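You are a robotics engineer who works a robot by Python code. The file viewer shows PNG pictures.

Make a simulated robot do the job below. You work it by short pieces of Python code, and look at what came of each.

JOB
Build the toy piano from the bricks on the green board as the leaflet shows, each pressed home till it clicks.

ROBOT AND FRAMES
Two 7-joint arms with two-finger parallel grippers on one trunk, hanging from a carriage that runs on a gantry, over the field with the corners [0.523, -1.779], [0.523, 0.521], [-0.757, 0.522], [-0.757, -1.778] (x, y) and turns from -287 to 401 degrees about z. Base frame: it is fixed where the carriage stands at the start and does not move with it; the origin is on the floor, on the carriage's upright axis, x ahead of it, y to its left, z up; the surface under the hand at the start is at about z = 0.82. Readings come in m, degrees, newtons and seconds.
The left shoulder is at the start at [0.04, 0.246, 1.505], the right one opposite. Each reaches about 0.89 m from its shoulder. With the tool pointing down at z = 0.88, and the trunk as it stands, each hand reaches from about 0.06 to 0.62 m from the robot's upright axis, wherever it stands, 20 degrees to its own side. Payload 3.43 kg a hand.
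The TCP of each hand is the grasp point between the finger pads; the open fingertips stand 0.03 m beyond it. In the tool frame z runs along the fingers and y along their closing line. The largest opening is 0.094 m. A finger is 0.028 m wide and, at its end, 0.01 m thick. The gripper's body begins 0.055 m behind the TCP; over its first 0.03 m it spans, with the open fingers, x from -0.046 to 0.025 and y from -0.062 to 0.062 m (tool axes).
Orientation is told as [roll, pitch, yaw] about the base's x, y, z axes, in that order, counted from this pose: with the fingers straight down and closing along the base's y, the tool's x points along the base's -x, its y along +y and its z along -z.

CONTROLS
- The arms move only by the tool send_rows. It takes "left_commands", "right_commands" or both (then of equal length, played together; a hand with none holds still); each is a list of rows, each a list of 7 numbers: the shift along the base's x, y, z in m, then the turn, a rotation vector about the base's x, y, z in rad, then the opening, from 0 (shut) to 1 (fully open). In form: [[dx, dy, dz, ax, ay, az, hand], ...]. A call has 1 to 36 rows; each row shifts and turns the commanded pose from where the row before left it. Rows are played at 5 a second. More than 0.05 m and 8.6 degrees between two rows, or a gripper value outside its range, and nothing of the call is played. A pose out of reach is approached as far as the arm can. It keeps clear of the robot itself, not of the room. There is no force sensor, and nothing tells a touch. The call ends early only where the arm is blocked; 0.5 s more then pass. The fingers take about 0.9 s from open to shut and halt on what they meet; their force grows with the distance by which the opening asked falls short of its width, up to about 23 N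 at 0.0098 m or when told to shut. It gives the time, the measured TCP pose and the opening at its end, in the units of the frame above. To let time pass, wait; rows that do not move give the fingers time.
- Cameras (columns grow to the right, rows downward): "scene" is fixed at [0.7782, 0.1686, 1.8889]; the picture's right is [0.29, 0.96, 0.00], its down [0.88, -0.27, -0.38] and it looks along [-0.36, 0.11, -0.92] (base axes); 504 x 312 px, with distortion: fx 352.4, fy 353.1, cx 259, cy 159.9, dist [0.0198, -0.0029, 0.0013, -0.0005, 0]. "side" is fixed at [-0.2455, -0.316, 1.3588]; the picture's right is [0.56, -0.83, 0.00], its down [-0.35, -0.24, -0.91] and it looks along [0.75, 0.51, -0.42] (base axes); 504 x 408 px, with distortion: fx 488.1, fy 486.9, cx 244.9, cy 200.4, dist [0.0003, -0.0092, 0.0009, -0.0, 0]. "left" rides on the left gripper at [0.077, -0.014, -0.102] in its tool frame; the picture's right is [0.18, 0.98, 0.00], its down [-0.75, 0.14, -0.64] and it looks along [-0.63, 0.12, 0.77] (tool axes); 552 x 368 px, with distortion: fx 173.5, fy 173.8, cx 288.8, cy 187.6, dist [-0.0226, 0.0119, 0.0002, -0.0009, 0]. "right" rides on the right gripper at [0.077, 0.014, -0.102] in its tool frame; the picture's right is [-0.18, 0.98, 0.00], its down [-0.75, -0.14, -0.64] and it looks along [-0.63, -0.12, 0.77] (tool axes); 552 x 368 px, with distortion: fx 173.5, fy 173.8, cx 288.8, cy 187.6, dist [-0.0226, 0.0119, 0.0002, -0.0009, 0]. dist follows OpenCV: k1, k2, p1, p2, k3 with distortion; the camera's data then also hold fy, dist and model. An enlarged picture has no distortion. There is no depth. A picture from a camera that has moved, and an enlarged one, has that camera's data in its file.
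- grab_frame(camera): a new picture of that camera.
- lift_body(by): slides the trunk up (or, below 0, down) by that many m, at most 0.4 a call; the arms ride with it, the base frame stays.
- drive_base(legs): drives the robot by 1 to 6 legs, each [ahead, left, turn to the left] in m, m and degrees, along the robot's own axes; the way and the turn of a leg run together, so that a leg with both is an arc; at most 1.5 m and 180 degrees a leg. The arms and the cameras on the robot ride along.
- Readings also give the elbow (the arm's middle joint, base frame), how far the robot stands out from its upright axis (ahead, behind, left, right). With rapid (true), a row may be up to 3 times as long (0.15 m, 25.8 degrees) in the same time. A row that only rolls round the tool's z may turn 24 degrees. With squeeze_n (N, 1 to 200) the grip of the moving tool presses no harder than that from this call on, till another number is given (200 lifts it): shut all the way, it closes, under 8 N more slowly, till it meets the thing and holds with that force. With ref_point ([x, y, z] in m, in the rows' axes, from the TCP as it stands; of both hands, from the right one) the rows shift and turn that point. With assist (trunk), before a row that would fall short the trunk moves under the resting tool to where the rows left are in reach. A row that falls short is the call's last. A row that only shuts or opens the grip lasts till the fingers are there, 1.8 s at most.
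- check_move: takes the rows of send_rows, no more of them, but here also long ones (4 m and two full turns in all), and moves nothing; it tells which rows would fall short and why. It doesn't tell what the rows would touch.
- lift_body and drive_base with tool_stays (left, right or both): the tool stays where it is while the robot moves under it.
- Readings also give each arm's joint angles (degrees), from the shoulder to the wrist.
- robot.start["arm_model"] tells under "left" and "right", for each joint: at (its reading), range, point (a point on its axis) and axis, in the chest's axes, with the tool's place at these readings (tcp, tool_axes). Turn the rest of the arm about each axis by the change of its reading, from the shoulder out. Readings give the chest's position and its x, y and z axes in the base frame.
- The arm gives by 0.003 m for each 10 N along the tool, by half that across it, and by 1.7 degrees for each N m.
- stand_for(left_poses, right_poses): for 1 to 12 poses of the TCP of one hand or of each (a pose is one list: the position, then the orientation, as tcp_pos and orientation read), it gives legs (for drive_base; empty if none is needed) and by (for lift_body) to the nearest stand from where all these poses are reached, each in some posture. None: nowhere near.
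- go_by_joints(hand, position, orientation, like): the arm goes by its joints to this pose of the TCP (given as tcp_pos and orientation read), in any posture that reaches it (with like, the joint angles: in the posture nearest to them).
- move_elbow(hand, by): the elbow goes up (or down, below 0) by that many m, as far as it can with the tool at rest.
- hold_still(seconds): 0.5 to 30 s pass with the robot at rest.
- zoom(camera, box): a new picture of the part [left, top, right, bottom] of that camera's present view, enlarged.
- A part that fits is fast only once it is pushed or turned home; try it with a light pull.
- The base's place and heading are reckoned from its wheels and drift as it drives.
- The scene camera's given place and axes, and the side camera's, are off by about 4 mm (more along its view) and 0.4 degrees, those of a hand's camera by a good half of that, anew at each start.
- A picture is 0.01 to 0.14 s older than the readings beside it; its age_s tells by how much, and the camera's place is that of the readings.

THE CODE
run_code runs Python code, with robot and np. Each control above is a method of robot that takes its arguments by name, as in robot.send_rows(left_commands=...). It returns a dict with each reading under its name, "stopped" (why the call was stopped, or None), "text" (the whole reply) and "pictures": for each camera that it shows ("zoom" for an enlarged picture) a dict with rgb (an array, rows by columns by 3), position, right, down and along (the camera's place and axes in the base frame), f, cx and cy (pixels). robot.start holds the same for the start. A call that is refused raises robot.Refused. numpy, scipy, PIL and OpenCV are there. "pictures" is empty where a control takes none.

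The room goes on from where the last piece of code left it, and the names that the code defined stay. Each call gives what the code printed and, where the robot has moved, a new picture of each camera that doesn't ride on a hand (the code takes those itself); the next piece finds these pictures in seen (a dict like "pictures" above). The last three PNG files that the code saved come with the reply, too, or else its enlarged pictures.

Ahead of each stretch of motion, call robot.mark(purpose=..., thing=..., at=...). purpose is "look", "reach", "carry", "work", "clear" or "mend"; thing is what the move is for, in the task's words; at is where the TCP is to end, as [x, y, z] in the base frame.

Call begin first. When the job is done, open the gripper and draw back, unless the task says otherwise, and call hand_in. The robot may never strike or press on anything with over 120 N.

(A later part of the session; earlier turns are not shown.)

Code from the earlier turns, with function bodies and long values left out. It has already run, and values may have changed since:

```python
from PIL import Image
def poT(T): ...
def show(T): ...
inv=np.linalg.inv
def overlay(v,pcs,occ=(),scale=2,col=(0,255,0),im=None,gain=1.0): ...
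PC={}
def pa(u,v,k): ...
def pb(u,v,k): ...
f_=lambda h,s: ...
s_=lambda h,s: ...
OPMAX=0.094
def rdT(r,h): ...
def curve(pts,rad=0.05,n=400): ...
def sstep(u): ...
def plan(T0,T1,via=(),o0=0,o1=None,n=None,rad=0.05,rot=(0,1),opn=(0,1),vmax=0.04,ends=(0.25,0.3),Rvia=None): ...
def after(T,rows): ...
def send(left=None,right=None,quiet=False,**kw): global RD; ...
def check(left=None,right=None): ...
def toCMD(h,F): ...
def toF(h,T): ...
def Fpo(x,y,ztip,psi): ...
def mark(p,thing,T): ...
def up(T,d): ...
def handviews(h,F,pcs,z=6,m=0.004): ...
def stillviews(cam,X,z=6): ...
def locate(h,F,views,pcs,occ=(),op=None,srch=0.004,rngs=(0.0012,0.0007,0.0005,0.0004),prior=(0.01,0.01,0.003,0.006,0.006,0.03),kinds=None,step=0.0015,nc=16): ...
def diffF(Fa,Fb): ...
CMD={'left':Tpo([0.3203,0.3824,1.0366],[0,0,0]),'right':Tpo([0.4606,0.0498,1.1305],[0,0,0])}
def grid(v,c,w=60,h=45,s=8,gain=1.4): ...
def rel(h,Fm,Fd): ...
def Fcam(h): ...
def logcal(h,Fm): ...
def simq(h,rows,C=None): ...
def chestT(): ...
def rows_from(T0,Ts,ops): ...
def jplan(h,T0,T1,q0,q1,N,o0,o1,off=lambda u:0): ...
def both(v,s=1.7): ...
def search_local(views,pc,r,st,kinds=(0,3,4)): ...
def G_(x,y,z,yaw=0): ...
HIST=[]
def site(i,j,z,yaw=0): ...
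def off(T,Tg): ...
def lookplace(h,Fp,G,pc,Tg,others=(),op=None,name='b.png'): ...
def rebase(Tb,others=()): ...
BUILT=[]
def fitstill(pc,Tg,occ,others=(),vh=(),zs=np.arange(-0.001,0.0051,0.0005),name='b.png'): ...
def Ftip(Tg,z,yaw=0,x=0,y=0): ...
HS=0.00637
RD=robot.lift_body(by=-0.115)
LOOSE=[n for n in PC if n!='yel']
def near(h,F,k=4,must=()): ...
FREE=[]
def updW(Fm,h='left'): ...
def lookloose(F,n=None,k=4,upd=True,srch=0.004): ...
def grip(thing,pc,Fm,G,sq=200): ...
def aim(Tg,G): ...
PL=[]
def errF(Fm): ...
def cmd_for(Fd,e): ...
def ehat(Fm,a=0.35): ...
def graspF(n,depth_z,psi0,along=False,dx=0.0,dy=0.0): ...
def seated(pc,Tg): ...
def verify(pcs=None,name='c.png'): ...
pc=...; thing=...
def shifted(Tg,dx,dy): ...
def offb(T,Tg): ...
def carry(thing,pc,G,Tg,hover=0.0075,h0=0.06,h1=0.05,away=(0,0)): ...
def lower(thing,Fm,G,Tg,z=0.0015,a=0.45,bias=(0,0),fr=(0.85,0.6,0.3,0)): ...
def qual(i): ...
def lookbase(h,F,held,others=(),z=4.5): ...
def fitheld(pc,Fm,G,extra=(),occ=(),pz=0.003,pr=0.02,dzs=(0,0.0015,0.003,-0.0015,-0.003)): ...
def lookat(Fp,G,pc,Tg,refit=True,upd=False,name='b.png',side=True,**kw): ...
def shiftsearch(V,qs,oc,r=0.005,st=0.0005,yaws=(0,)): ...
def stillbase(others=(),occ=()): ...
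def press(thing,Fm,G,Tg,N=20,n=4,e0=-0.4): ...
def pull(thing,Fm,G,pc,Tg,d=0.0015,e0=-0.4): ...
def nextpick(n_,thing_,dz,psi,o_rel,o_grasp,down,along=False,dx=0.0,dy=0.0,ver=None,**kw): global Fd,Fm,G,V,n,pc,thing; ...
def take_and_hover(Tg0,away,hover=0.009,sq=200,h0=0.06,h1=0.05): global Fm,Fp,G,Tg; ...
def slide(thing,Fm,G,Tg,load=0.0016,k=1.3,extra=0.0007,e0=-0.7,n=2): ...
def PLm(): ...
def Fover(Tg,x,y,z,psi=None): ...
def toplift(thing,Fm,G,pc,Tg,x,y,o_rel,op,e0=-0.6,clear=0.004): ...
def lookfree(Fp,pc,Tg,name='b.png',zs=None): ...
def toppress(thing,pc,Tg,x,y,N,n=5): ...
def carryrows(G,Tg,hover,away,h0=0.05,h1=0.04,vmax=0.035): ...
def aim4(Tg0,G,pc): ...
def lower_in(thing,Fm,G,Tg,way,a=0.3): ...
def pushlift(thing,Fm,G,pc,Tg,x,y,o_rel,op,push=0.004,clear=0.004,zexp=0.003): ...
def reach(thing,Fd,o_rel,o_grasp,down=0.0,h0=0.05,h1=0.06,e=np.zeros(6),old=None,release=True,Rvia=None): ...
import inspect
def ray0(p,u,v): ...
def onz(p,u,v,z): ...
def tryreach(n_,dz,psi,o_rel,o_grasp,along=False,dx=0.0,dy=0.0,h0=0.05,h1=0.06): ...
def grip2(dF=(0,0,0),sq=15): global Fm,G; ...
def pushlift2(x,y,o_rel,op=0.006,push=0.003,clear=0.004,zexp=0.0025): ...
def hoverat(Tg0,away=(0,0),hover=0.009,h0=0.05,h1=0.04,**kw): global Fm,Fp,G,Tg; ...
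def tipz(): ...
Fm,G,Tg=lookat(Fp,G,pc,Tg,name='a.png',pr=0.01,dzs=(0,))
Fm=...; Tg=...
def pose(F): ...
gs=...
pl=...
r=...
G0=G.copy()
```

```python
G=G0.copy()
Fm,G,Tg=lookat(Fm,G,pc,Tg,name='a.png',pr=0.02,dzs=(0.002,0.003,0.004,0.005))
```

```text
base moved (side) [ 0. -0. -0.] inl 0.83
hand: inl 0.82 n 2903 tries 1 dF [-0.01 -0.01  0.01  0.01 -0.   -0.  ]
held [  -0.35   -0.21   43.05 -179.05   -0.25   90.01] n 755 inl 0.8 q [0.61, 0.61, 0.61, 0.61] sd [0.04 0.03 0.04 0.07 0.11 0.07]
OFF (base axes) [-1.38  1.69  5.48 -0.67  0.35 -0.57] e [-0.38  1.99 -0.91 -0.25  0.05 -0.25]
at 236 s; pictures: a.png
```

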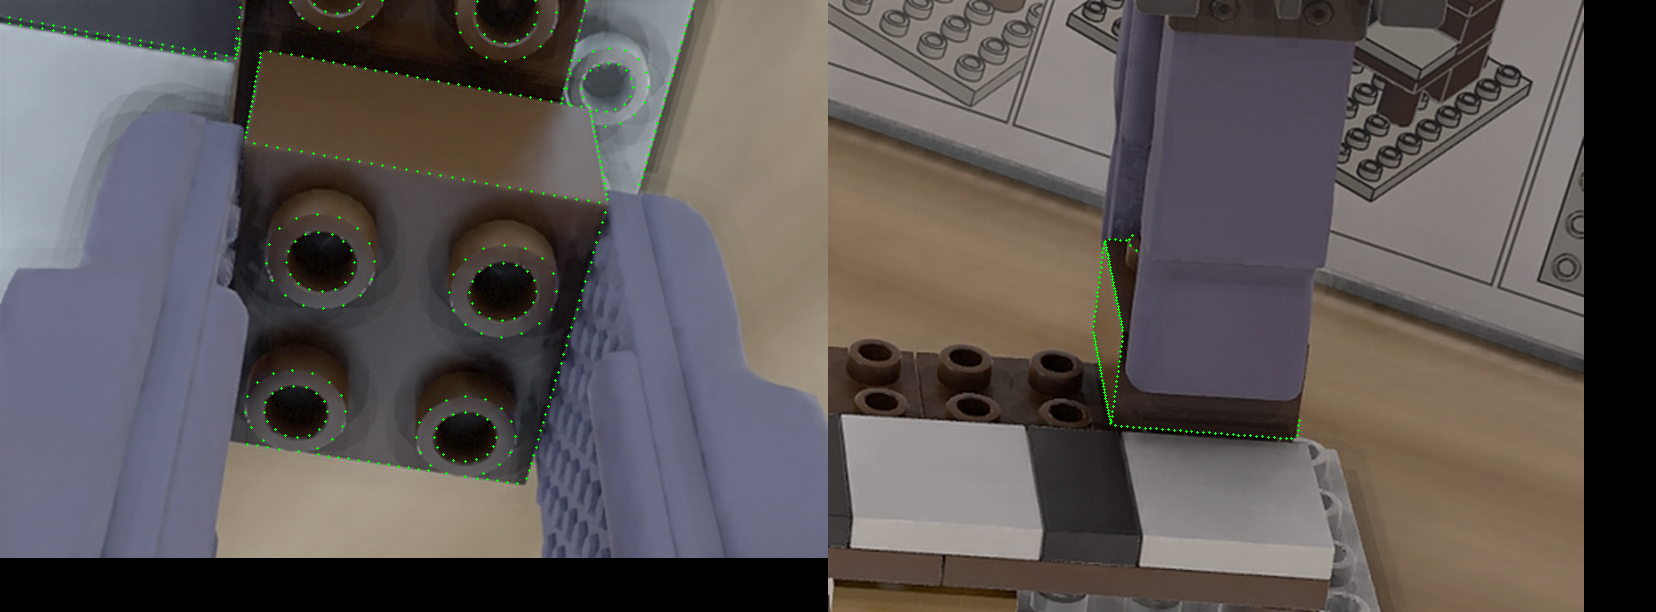

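```python
Fp=lower_in(thing,Fm,G,Tg,[(-0.5,0.8,5.2),(0,0.1,4.7),(0,-0.2,3.9),(0,-0.2,2.3)],a=0.4)
Fm,G,Tg=lookat(Fp,G,pc,Tg,name='a.png',pr=0.02,dzs=(0,0.0015,-0.0015))
```

```text
ehat [-0.19  1.5  -0.72 -0.24  0.04 -0.2 ]
left t 237.4 pos [0.5235, -0.0937, 0.8989] err mm [-0.6  0.7 -2.5] deg [-0.18  0.24 -0.48] op 0.0309 q [  72.   -4. -107.   49.  -66.   -4.  106.]
base moved (side) [-0.11  0.31  0.09] inl 0.82
hand: inl 0.83 n 2455 tries 1 dF [ 0.59  0.5   0.75 -0.17  0.3  -0.1 ]
held [  -0.35   -0.11   43.06 -179.13   -0.04   89.96] n 721 inl 0.82 q [0.65, 0.64, 0.64] sd [0.04 0.03 0.05 0.07 0.1  0.07]
OFF (base axes) [ 0.    0.01  3.05 -0.13 -0.09 -0.13] e [ 0.4   1.99  0.03 -0.41  0.34 -0.3 ]
at 237 s; pictures: scene, side, a.png
```

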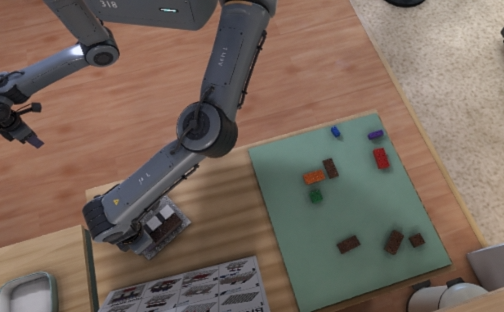

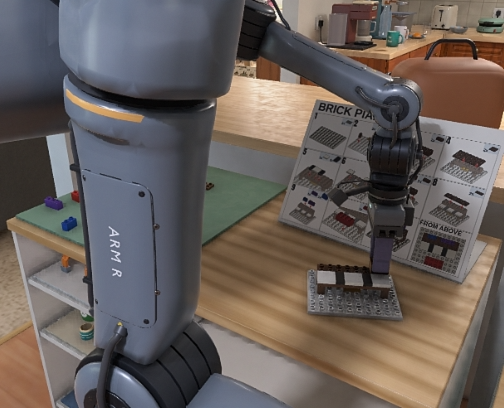

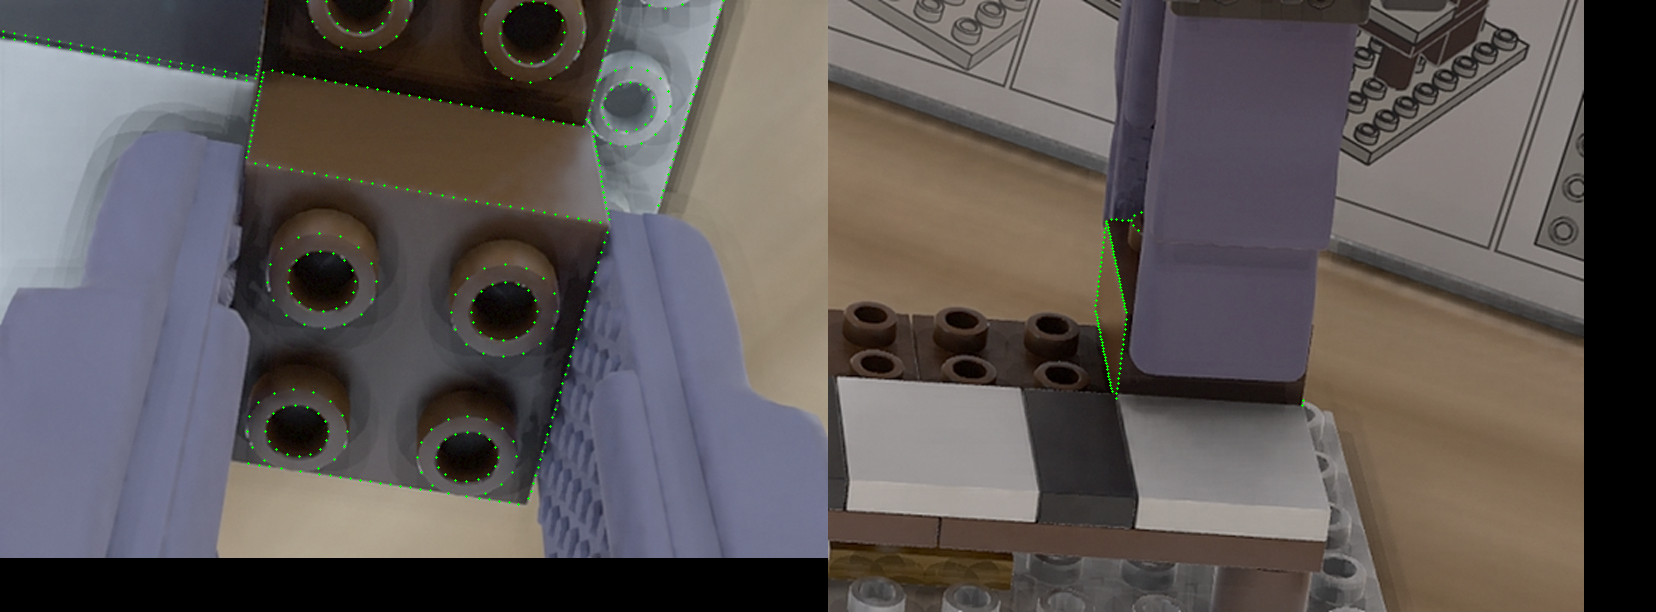

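```python
def press2(N,n=4,e0=-0.5):
    z=off(Fm@G,Tg)[2]/1000; e=(errF(Fm)[2]-e0)/1000
    Td=up(CMD['left'],-(z-e)-0.0003*N); rows=plan(CMD['left'],Td,o0=0,n=n,ends=(0.3,0.3)); mark('work',thing,Td); send(left=rows,squeeze_n=200); HIST.append(RD); return up(Fm,-z)
Fp=press2(23,5)
Fm,G,Tg=lookat(Fp,G,pc,Tg,name='a.png',pr=0.02,dzs=(0,-0.0015,-0.003))
```

```text
left t 238.5 pos [0.5225, -0.0944, 0.896] err mm [-1.6 -0.   4.1] deg [ 0.09  0.16 -0.38] op 0.0305 q [  72.   -5. -107.   47.  -66.   -3.  105.]
base moved (side) [ 0.19  0.1  -0.04] inl 0.82
hand: inl 0.83 n 2344 tries 1 dF [ 0.16 -0.41 -0.22  0.35 -0.13 -0.02]
held [  -0.44   -0.16   43.1  -179.17   -0.31   89.93] n 650 inl 0.79 q [0.61, 0.61, 0.21] sd [0.05 0.03 0.05 0.07 0.13 0.08]
OFF (base axes) [ 0.12  0.06 -0.27 -0.12  0.13 -0.09] e [ 0.57  1.58  6.17 -0.06  0.21 -0.32]
at 239 s; pictures: scene, side, a.png
```

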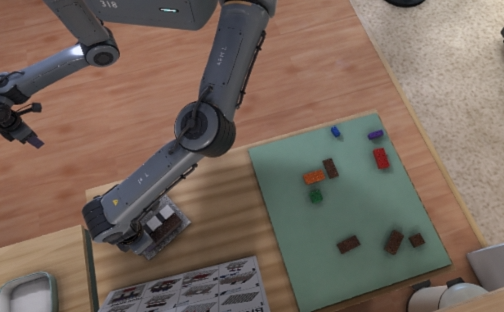

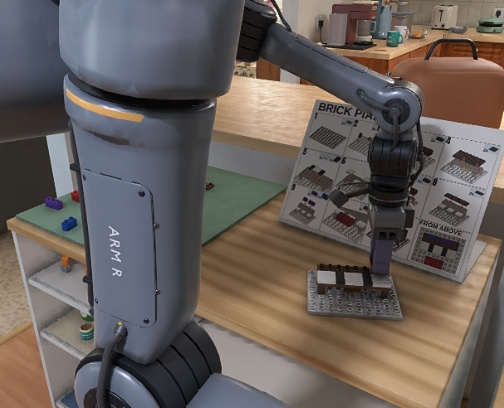

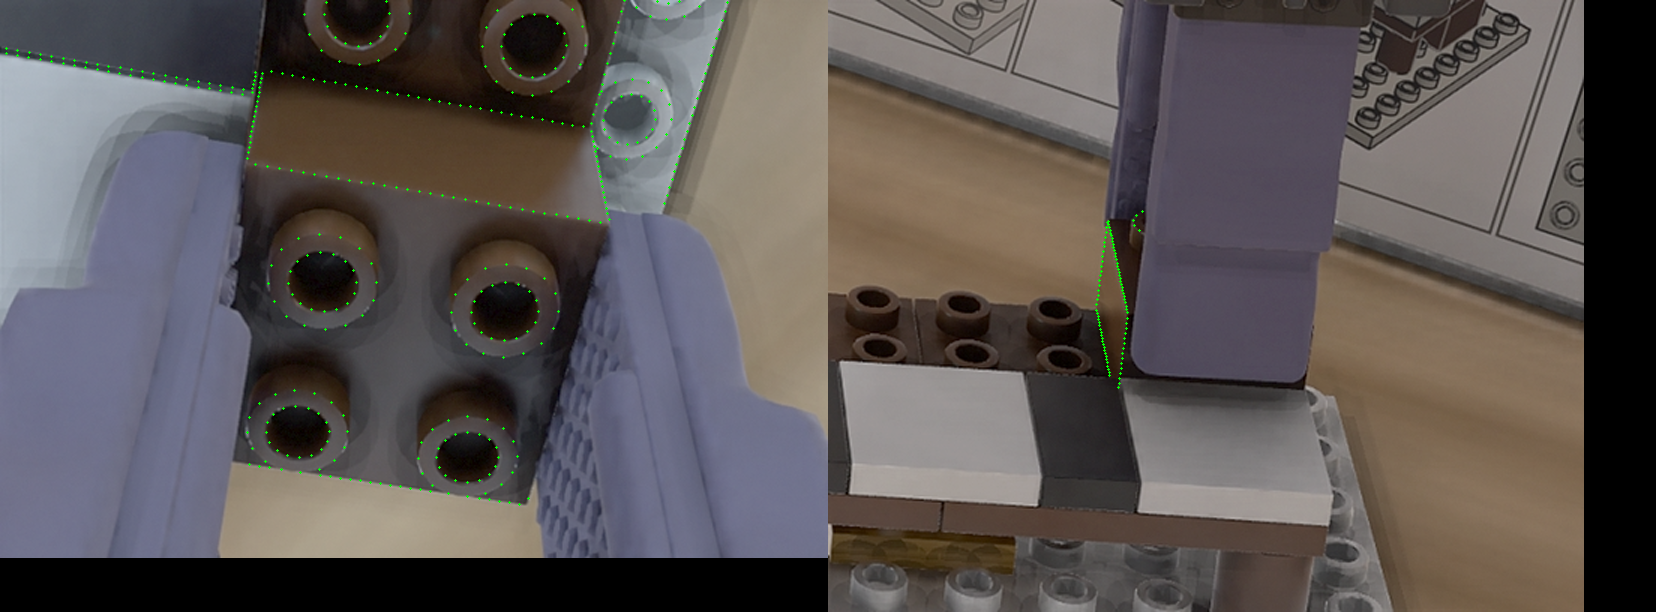

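```python
o,rise=pull(thing,Fm,G,pc,Tg,d=0.0015,e0=-0.5)
```

```text
left t 239.6 pos [0.5215, -0.0917, 0.8968] err mm [-2.6  2.7 -3.3] deg [-0.04 -0.02 -0.27] op 0.0305 q [  72.   -4. -107.   48.  -66.   -4.  106.]
hand: inl 0.82 n 2315 tries 1 dF [-0.1   0.08  0.01 -0.08 -0.11  0.01]
held [  -0.42   -0.25   42.99 -179.29   -0.52   90.08] n 558 inl 0.79 q [0.6, 0.6] sd [0.05 0.05 0.08 0.07 0.12 0.08]
PULL: part on base [ 0.08 -0.03 -0.15 -0.27 -0.11 -0.23] base rose 0.51 inl 0.82
at 240 s; pictures: scene, side, 1671_zoom.png, 1672_zoom.png, 1673_zoom.png
```

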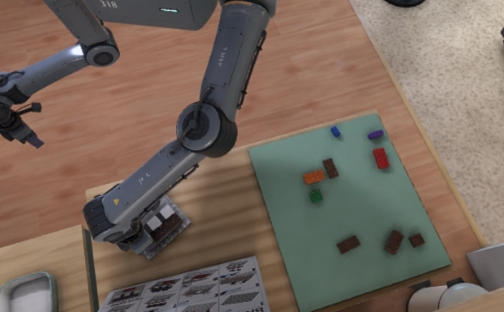

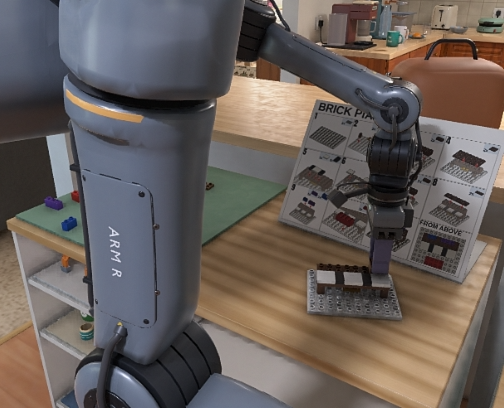

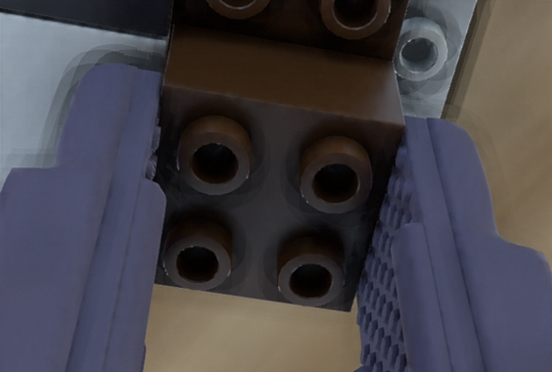

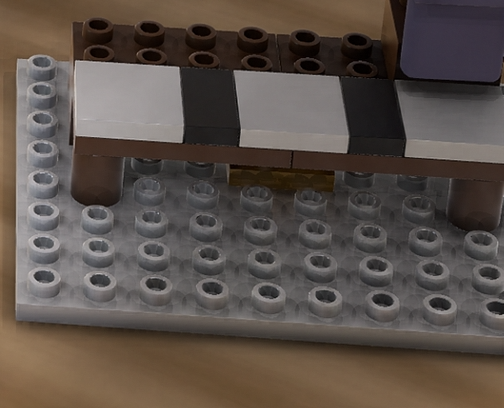

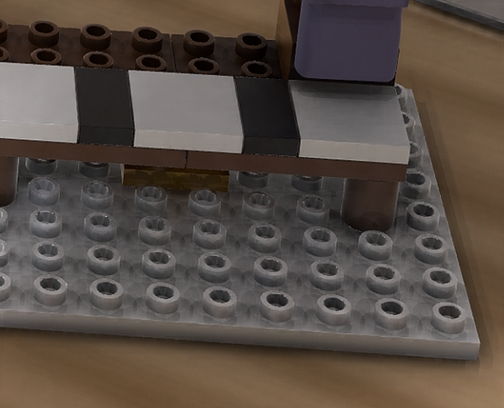

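```python
seated(pc,Tg)
dw=np.array([0.065,0.03]); hd=np.radians(RD['robot x, y, heading'][2])
leg=[float(dw@[np.cos(hd),np.sin(hd)]),float(dw@[-np.sin(hd),np.cos(hd)]),0.0]
Fd=graspF('b24c',0.0085,-49); Td=cmd_for(Fd,np.zeros(6)); Th=up(Td,0.05); Th[:2,3]-=dw
T0=up(CMD['left'],-0.001)
pre=[[0,0,-0.001,0,0,0,0],[0,0,0,0,0,0,0.042/OPMAX]]
rows=plan(T0,Th,via=[[*T0[:2,3],T0[2,3]+0.05]],o0=0.042,o1=0.046,rad=0.03,rot=(0.1,0.9),opn=(0.2,0.55),ends=(0.25,0.3))
t=check(left=np.r_[pre,rows]); print(len(rows),t,leg)
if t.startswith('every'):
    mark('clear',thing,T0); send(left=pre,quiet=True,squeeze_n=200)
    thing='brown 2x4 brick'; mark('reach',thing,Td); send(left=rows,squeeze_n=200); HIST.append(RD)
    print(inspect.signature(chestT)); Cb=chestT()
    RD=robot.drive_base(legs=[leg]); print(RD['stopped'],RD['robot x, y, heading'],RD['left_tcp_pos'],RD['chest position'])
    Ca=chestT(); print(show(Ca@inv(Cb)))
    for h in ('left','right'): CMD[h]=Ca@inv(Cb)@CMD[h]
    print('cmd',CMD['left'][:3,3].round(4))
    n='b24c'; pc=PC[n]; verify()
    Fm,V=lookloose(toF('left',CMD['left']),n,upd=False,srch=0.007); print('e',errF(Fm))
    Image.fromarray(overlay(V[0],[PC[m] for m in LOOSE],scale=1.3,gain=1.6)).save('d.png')
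```

```text
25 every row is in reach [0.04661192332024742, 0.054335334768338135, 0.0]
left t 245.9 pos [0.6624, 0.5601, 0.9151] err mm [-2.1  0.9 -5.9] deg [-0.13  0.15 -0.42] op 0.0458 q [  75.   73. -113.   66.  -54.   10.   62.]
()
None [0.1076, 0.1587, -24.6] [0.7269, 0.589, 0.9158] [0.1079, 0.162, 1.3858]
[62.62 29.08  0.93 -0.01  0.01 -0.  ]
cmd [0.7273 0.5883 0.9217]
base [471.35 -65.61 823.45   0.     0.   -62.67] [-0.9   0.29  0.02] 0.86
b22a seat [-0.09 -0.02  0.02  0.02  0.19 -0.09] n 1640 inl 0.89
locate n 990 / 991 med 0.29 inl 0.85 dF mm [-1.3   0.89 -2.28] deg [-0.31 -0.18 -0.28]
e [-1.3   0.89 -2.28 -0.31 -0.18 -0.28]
at 247 s; pictures: scene, side, c.png, d.png
```

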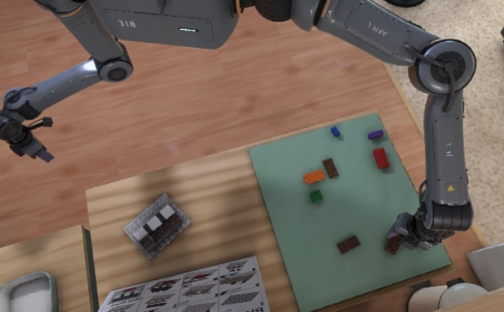

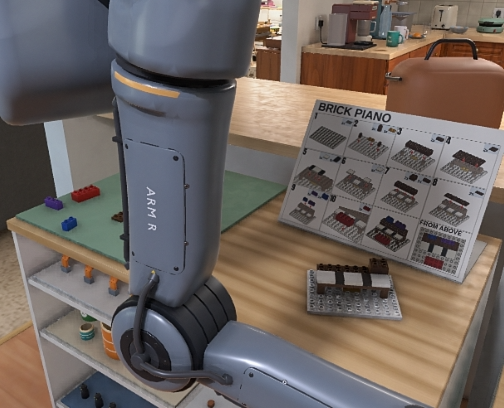

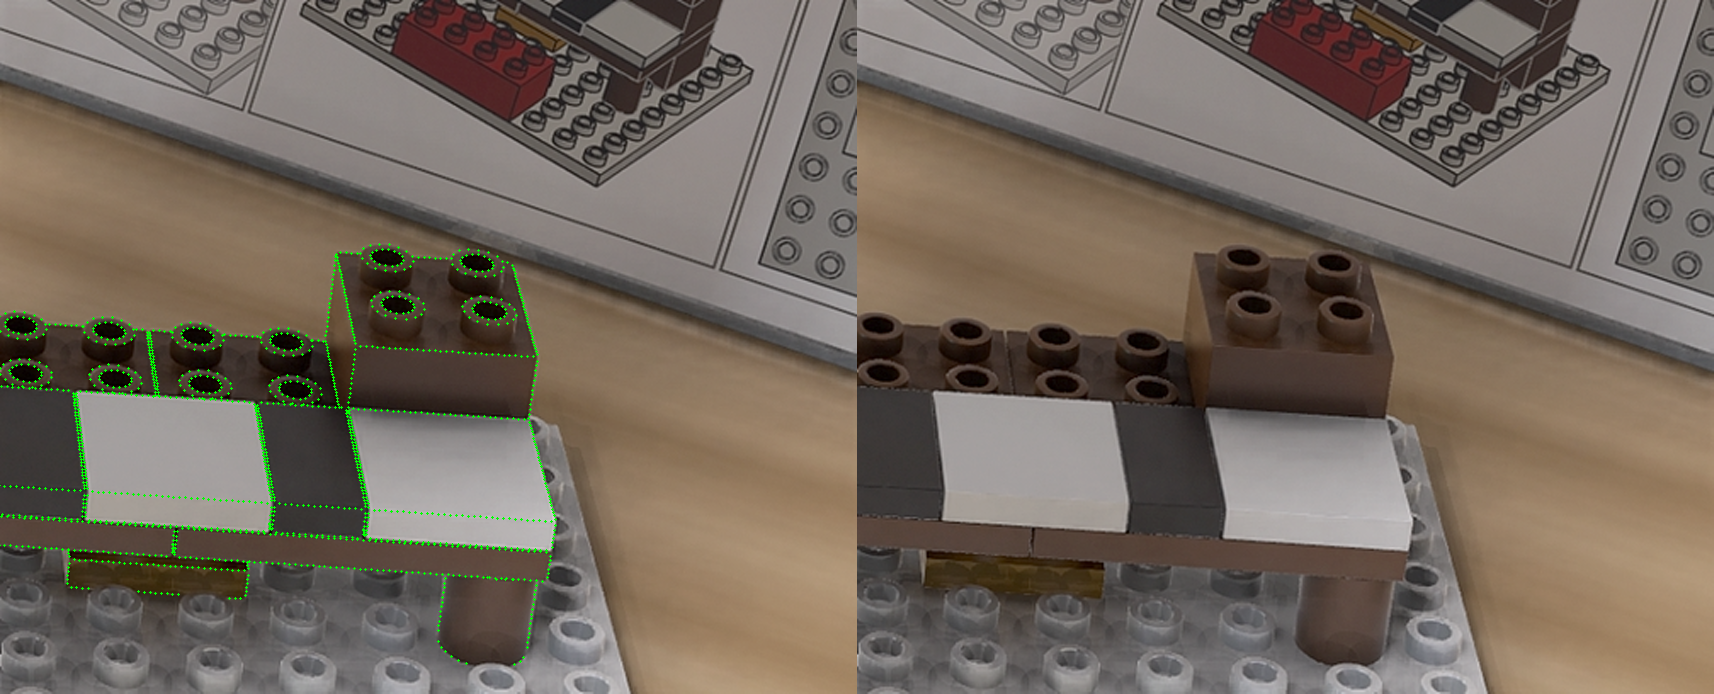

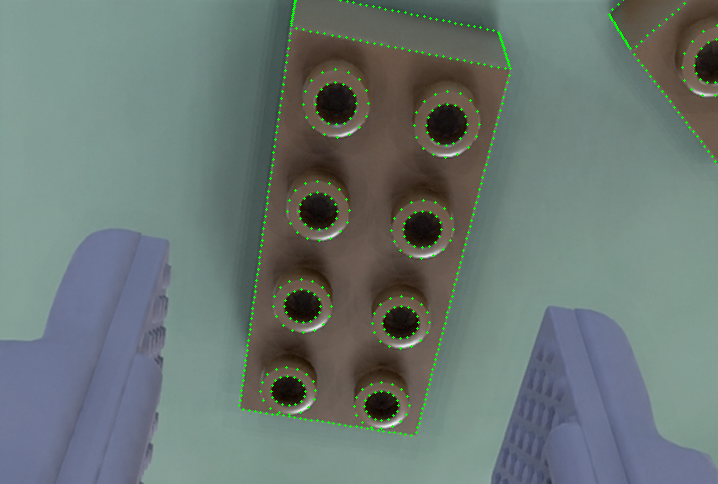

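```python
for h in ('left','right'): CMD[h][2,3]-=0.00093
FREE[:]=FREE[-7:]; PL[:]=PL[-4:]
updW(Fm); e=errF(Fm)
Fd=graspF('b24c',0.0088,-49); Td=cmd_for(Fd,0.6*e)
rows=plan(CMD['left'],Td,o0=0.046,o1=0.044,n=5); print(check(left=rows))
mark('reach',thing,Td); send(left=rows); HIST.append(RD)
Fm,V=lookloose(Fd,n); G=inv(Fm)@pc['T']; print('in F',show(G))
Image.fromarray(overlay(V[0],pc,scale=1.3,gain=1.6)).save('d.png')
```

```text
arm error [-0.67 -0.32 -0.38 -0.31 -0.18 -0.26] W [ 4.1  -0.72  0.96  0.03]
every row is in reach
left t 249.1 pos [0.731, 0.5901, 0.8681] err mm [ 0.5  1.9 -4.4] deg [-0.38  0.12 -0.5 ] op 0.0446 q [  68.   67. -113.   58.  -48.   14.   63.]
locate n 578 / 586 med 0.27 inl 0.89 dF mm [0.6  0.44 0.8 ] deg [-0.15  0.07 -0.28]
arm error [ 0.1   0.26  0.51 -0.33 -0.03 -0.43] W [ 4.14 -0.88  0.9   0.04]
in F [  0.1   -0.64  39.61 179.85   0.06  -0.28]
at 249 s; pictures: scene, side, d.png
```

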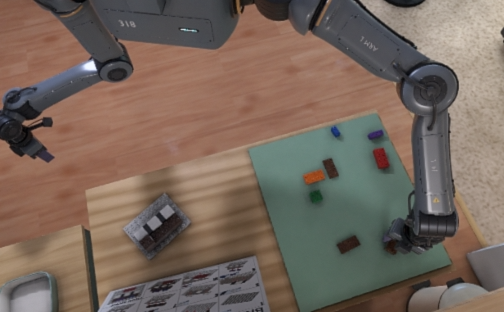

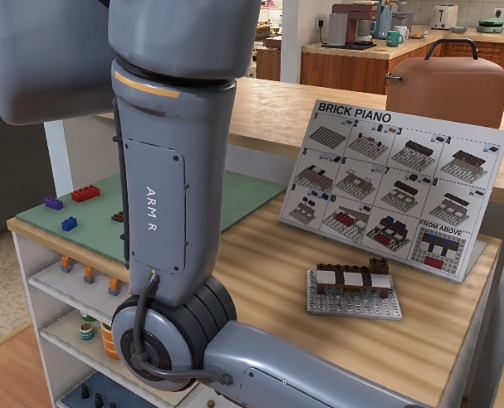

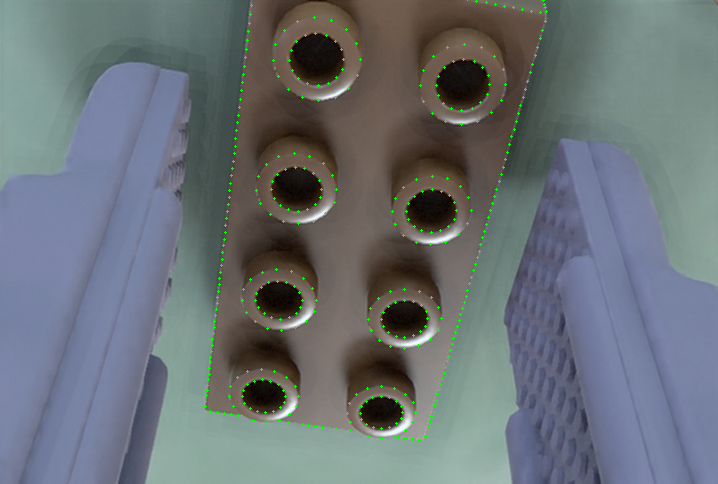

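```python
grip2((0,0,0.0016),15)
G0=G.copy()
if 0.029<RD['left_opening']<0.033 and 0.0366<G[2,3]<0.0405:
    o=hoverat(site(4.5,1.5,5*HS),away=(-0.004,0.0025),hover=0.0115,h0=0.05,h1=0.045,pr=0.02,dzs=(0,0.002,0.004))
```

```text
left t 250.3 pos [0.7304, 0.5902, 0.865] err mm [-0.1  2.  -5.9] deg [-0.18  0.03 -0.6 ] op 0.0306 q [  67.   66. -113.   57.  -47.   14.   63.]
held [   1.11   -0.19   37.13 -179.82   -0.07   -0.08] n 616 inl 0.75 q [0.53, 0.53, 0.53] sd [0.05 0.04 0.06 0.1  0.06 0.03]
opening 0.0306 width 0.0322
30 every row is in reach
left t 256.6 pos [0.5047, -0.0477, 0.9009] err mm [ 0.1  0.6 -4.1] deg [-0.16  0.23 -0.37] op 0.0306 q [  74.    0. -109.   71.  -67.   -9.  123.]
base moved (side) [-0.  0. -0.] inl 0.83
hand: inl 0.84 n 1908 tries 1 dF [ 2.24  0.32 -0.38 -0.1   0.18 -0.16]
held [   1.26   -0.22   37.05 -179.78    0.04   -0.03] n 967 inl 0.8 q [0.62, 0.62, 0.18] sd [0.02 0.03 0.03 0.09 0.04 0.03]
OFF (base axes) [-3.4   4.47 11.19 -0.24  0.1  -0.2 ] e [ 2.54  0.88 -0.59 -0.3   0.19 -0.23]
arm error [ 2.19  0.81 -0.53 -0.3   0.19 -0.25] W [ 3.8  -0.76  0.96  0.02]
at 257 s; pictures: scene, side, d.png, a.png
```

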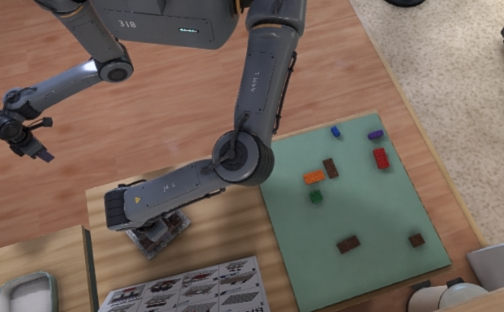

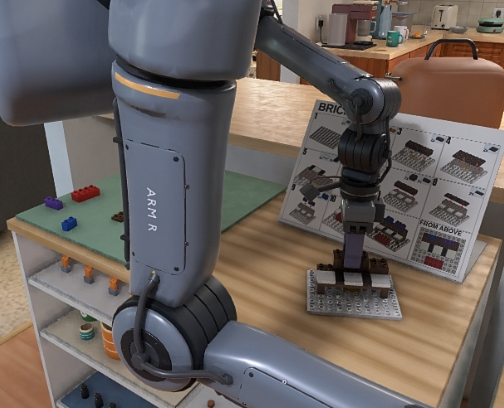

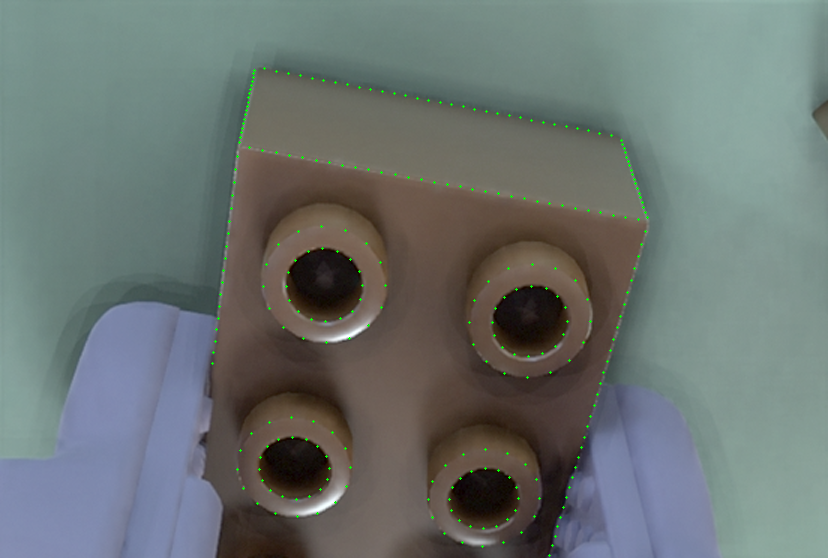

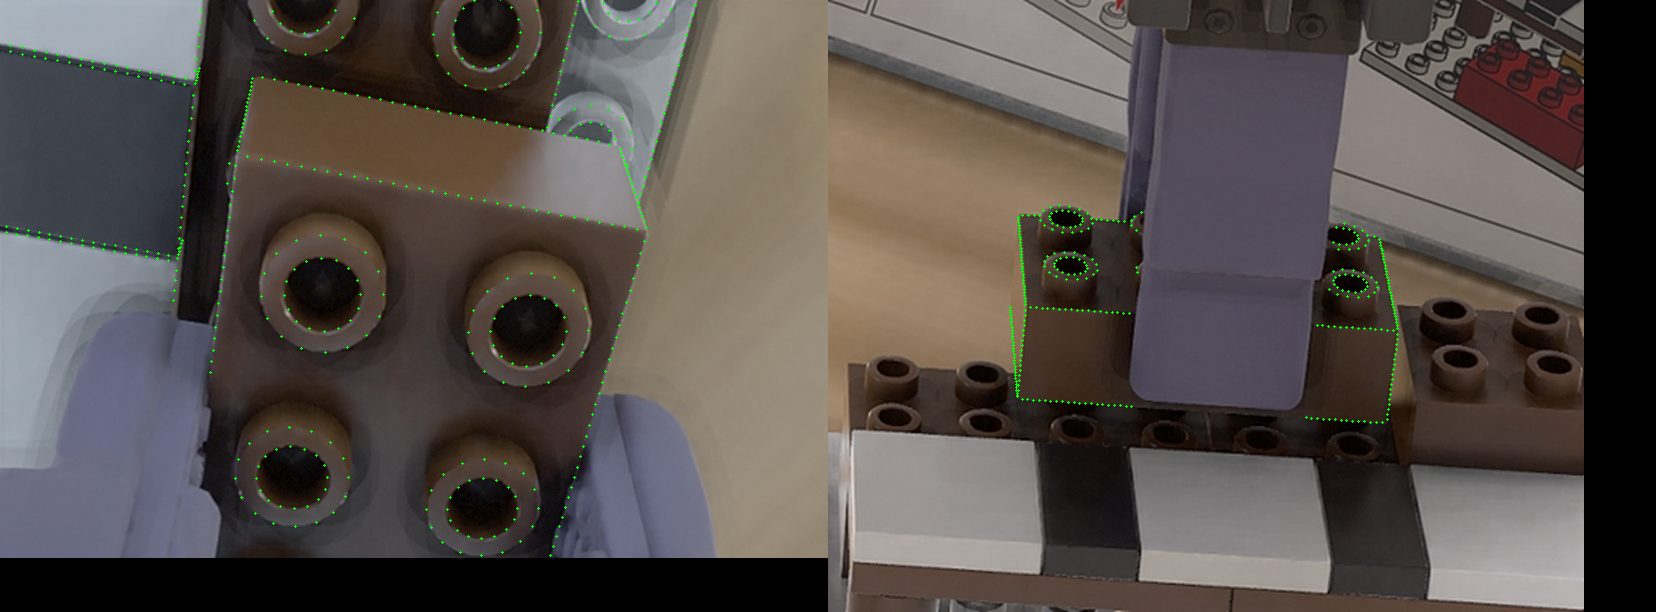

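```python
Fp=lower_in(thing,Fm,G,Tg,[(-2.2,2.9,8.8),(-1.2,1.6,6.4),(-0.6,0.9,5.1),(0,0,4.6),(0.2,-0.2,3.8),(0.2,-0.2,2.3)],a=0.45)
Fm,G,Tg=lookat(Fp,G,pc,Tg,name='a.png',pr=0.02,dzs=(0,))
```

```text
ehat [ 1.2   0.67 -0.36 -0.28  0.15 -0.21]
left t 258.0 pos [0.5035, -0.0513, 0.8933] err mm [ 0.6  2.3 -2.7] deg [-0.15  0.01 -0.53] op 0.0306 q [  73.   -1. -109.   69.  -67.   -9.  122.]
base moved (side) [ 0.   -0.02  0.  ] inl 0.83
hand: inl 0.83 n 1710 tries 1 dF [ 1.83  1.02  1.87 -0.09 -0.07 -0.26]
held [   1.27   -0.21   36.99 -179.79    0.02   -0.03] n 928 inl 0.79 q [0.6] sd [0.02 0.03 0.03 0.09 0.04 0.03]
OFF (base axes) [ 0.2   1.94  4.22  0.03 -0.14 -0.26] e [ 3.03  1.69  1.5  -0.36  0.07 -0.47]
at 258 s; pictures: scene, side, a.png
```

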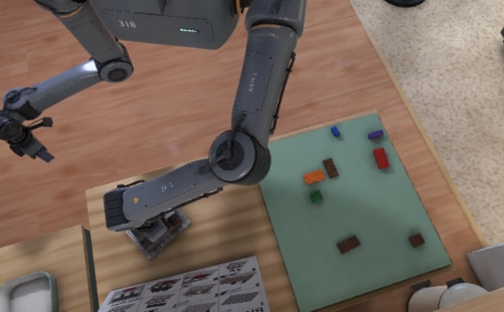

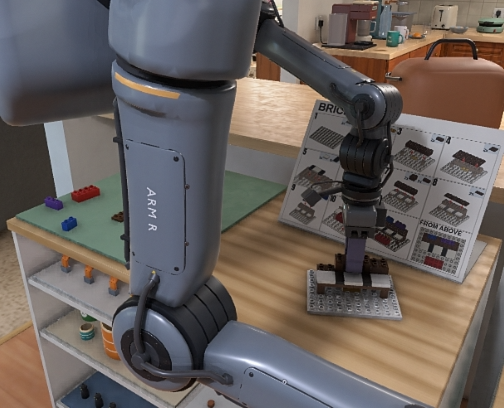

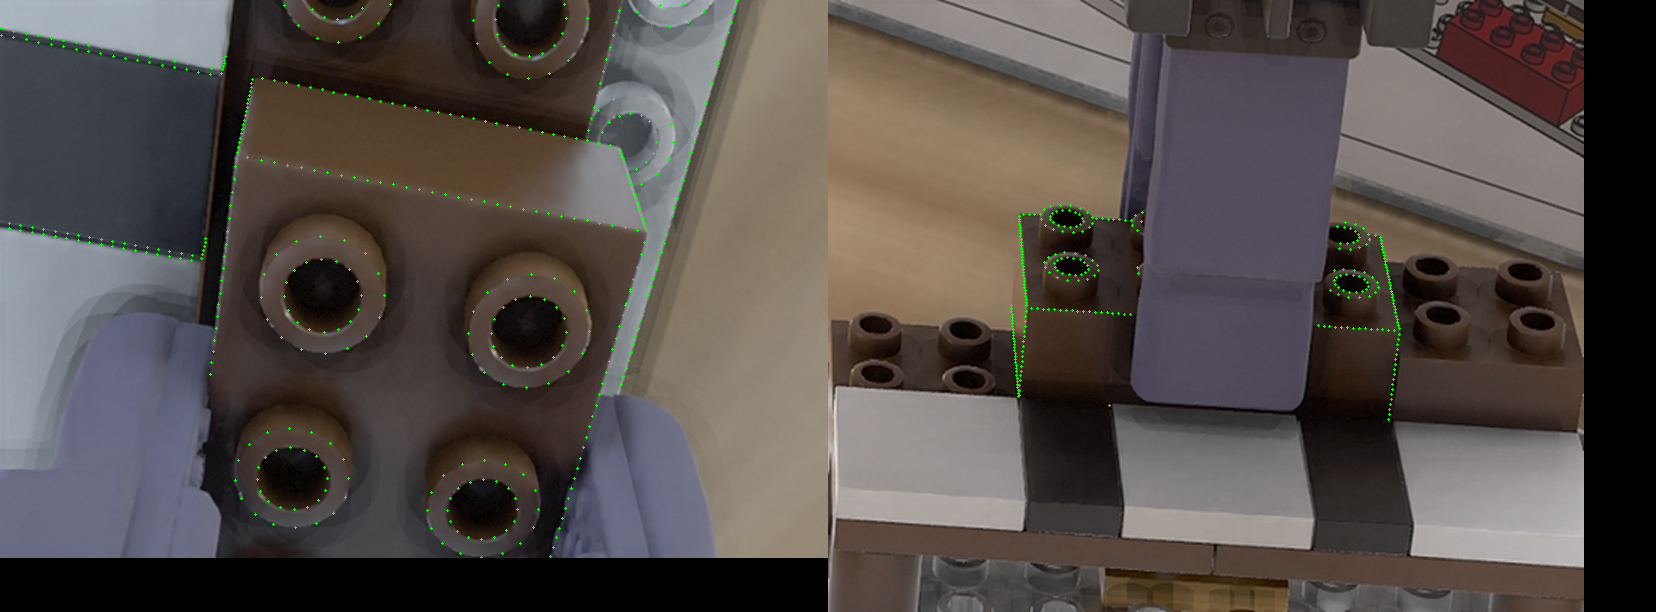

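```python
Fp=slide(thing,Fm,G,Tg,load=0.0018,k=1.1,extra=0.0004)
Fm,G,Tg=lookat(Fp,G,pc,Tg,name='a.png',pr=0.02,dzs=(0,))
```

```text
left t 258.7 pos [0.4997, -0.0534, 0.8931] err mm [-0.8  1.1 -3.3] deg [-0.24 -0.04 -0.53] op 0.0306 q [  73.   -1. -109.   69.  -67.  -10.  122.]
base moved (side) [ 0.07 -0.89 -0.19] inl 0.83
hand: inl 0.83 n 1733 tries 1 dF [-0.86 -0.57  0.27 -0.01 -0.13  0.05]
held [   1.26   -0.21   37.   -179.79    0.02   -0.02] n 927 inl 0.81 q [0.61] sd [0.02 0.03 0.03 0.09 0.04 0.03]
OFF (base axes) [-0.02 -0.15  3.48  0.14 -0.21 -0.03] e [ 2.65  1.3   0.38 -0.38 -0.06 -0.42]
at 259 s; pictures: scene, side, a.png
```

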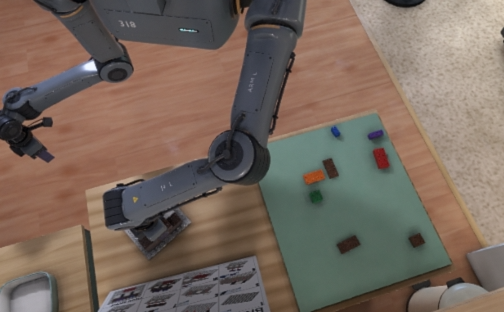

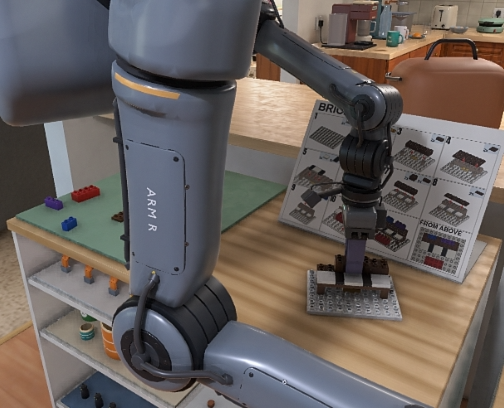

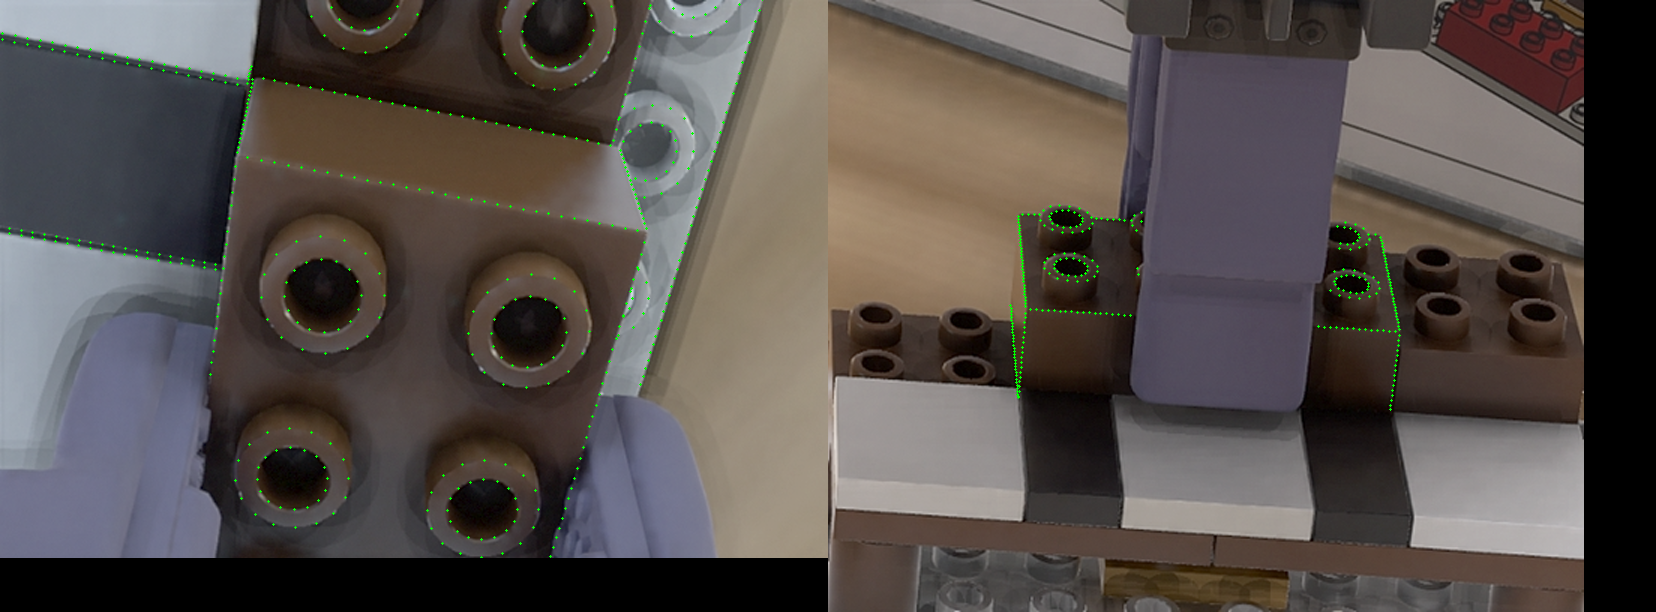

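```python
Fx=Fm.copy(); Fx[2,3]-=0.0009
PL[:]=PL[-1:]+[(CMD['left'].copy(),Fx)]*2; print(PLm())
Fp=press2(34,6)
Fm,G,Tg=lookat(Fp,G,pc,Tg,name='a.png',pr=0.02,dzs=(0,-0.0015))
```

```text
[ 2.0243  0.9216 -0.4243 -0.2865  0.0189 -0.2946]
left t 260.1 pos [0.5004, -0.0535, 0.8887] err mm [-0.1  1.   5.1] deg [-0.02  0.19 -0.53] op 0.0304 q [  72.   -1. -109.   68.  -66.  -10.  122.]
base moved (side) [ 0.04 -0.02 -0.01] inl 0.85
hand: inl 0.82 n 1675 tries 1 dF [ 0.22 -0.14 -0.47  0.09  0.09 -0.01]
held [   1.28   -0.26   36.65 -179.38   -0.07   -0.  ] n 869 inl 0.84 q [0.63, 0.63] sd [0.02 0.03 0.03 0.09 0.04 0.03]
OFF (base axes) [ 0.06 -0.07 -0.12 -0.31 -0.17 -0.05] e [ 2.86  1.16  9.22 -0.29  0.04 -0.44]
at 260 s; pictures: scene, side, a.png
```

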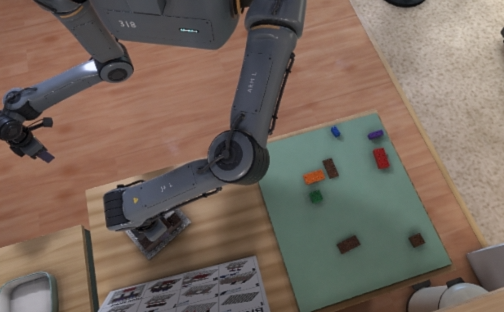

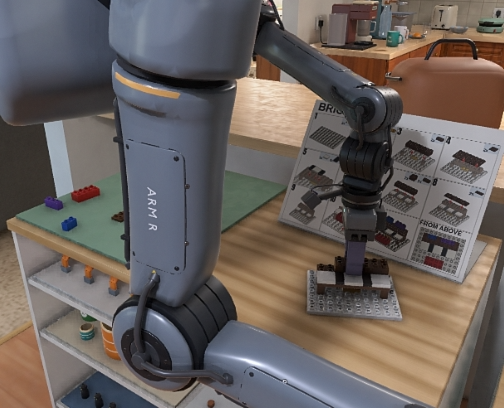

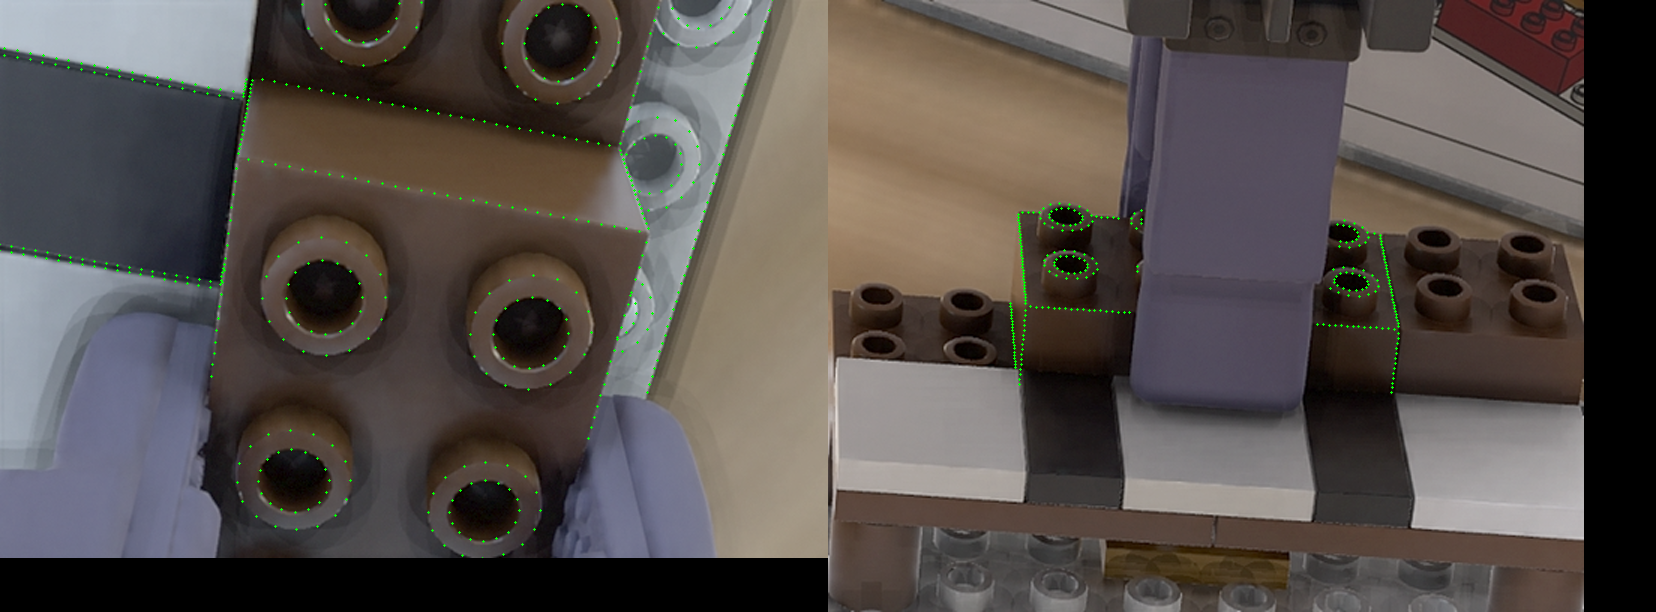

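```python
o,rise=pull(thing,Fm,G,pc,Tg,d=0.0017,e0=-0.5)
if abs(o[2])<0.4 and rise>0.4:
    seated(pc,Tg)
    nextpick('b22b','brown 2x2 brick',0.0082,5,0.042,0.044,min(rise,1.5)/1000+0.0003,h0=0.05,h1=0.055,ver=BUILT[-2:])
    print(RD['left_joint angles'],RD['stopped'])
else: Image.fromarray(seen['side']['rgb']).save('a.png')
```

```text
left t 261.0 pos [0.4998, -0.053, 0.889] err mm [-0.7  1.5 -6. ] deg [-0.06  0.05 -0.53] op 0.0303 q [  72.   -1. -109.   69.  -67.  -10.  122.]
hand: inl 0.82 n 1674 tries 1 dF [ 0.03 -0.01 -0.04  0.01  0.   -0.01]
held [   1.26   -0.27   36.65 -179.4    -0.09   -0.04] n 571 inl 0.82 q [0.65, 0.65] sd [0.04 0.04 0.05 0.1  0.05 0.03]
PULL: part on base [ 0.1  -0.07 -0.15 -0.29 -0.18 -0.02] base rose 0.88 inl 0.84
30 every row is in reach
left t 268.2 pos [0.7431, 0.6543, 0.8668] err mm [-0.6  0.6 -4.8] deg [-0.52  0.16 -0.67] op 0.0434 q [  62.   62. -111.   39.  -48.   25.  107.]
base [469.11 -66.57 823.45   0.     0.   -62.83] [-0.28 -1.5   0.04] 0.86
b22a seat [-0.07  0.04  0.    0.11  0.24  0.12] n 1387 inl 0.87
b24c seat [-0.05  0.15 -0.    0.27 -0.04  0.06] n 2847 inl 0.92
locate n 246 / 247 med 0.2 inl 0.84 dF mm [-0.88 -1.33  0.21] deg [-0.1  -0.12 -0.68]
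arm error [-0.87 -1.18  0.19 -0.1  -0.12 -0.67] W [ 3.93 -0.74  0.94  0.03]
in F [  -0.91    1.33   38.41 -179.89   -0.11  179.33] elbow [0.5075, 0.5679, 1.2889]
[62.0, 62.5, -110.8, 38.9, -48.0, 24.7, 107.3] None
at 268 s; pictures: scene, side, c.png, d.png
```

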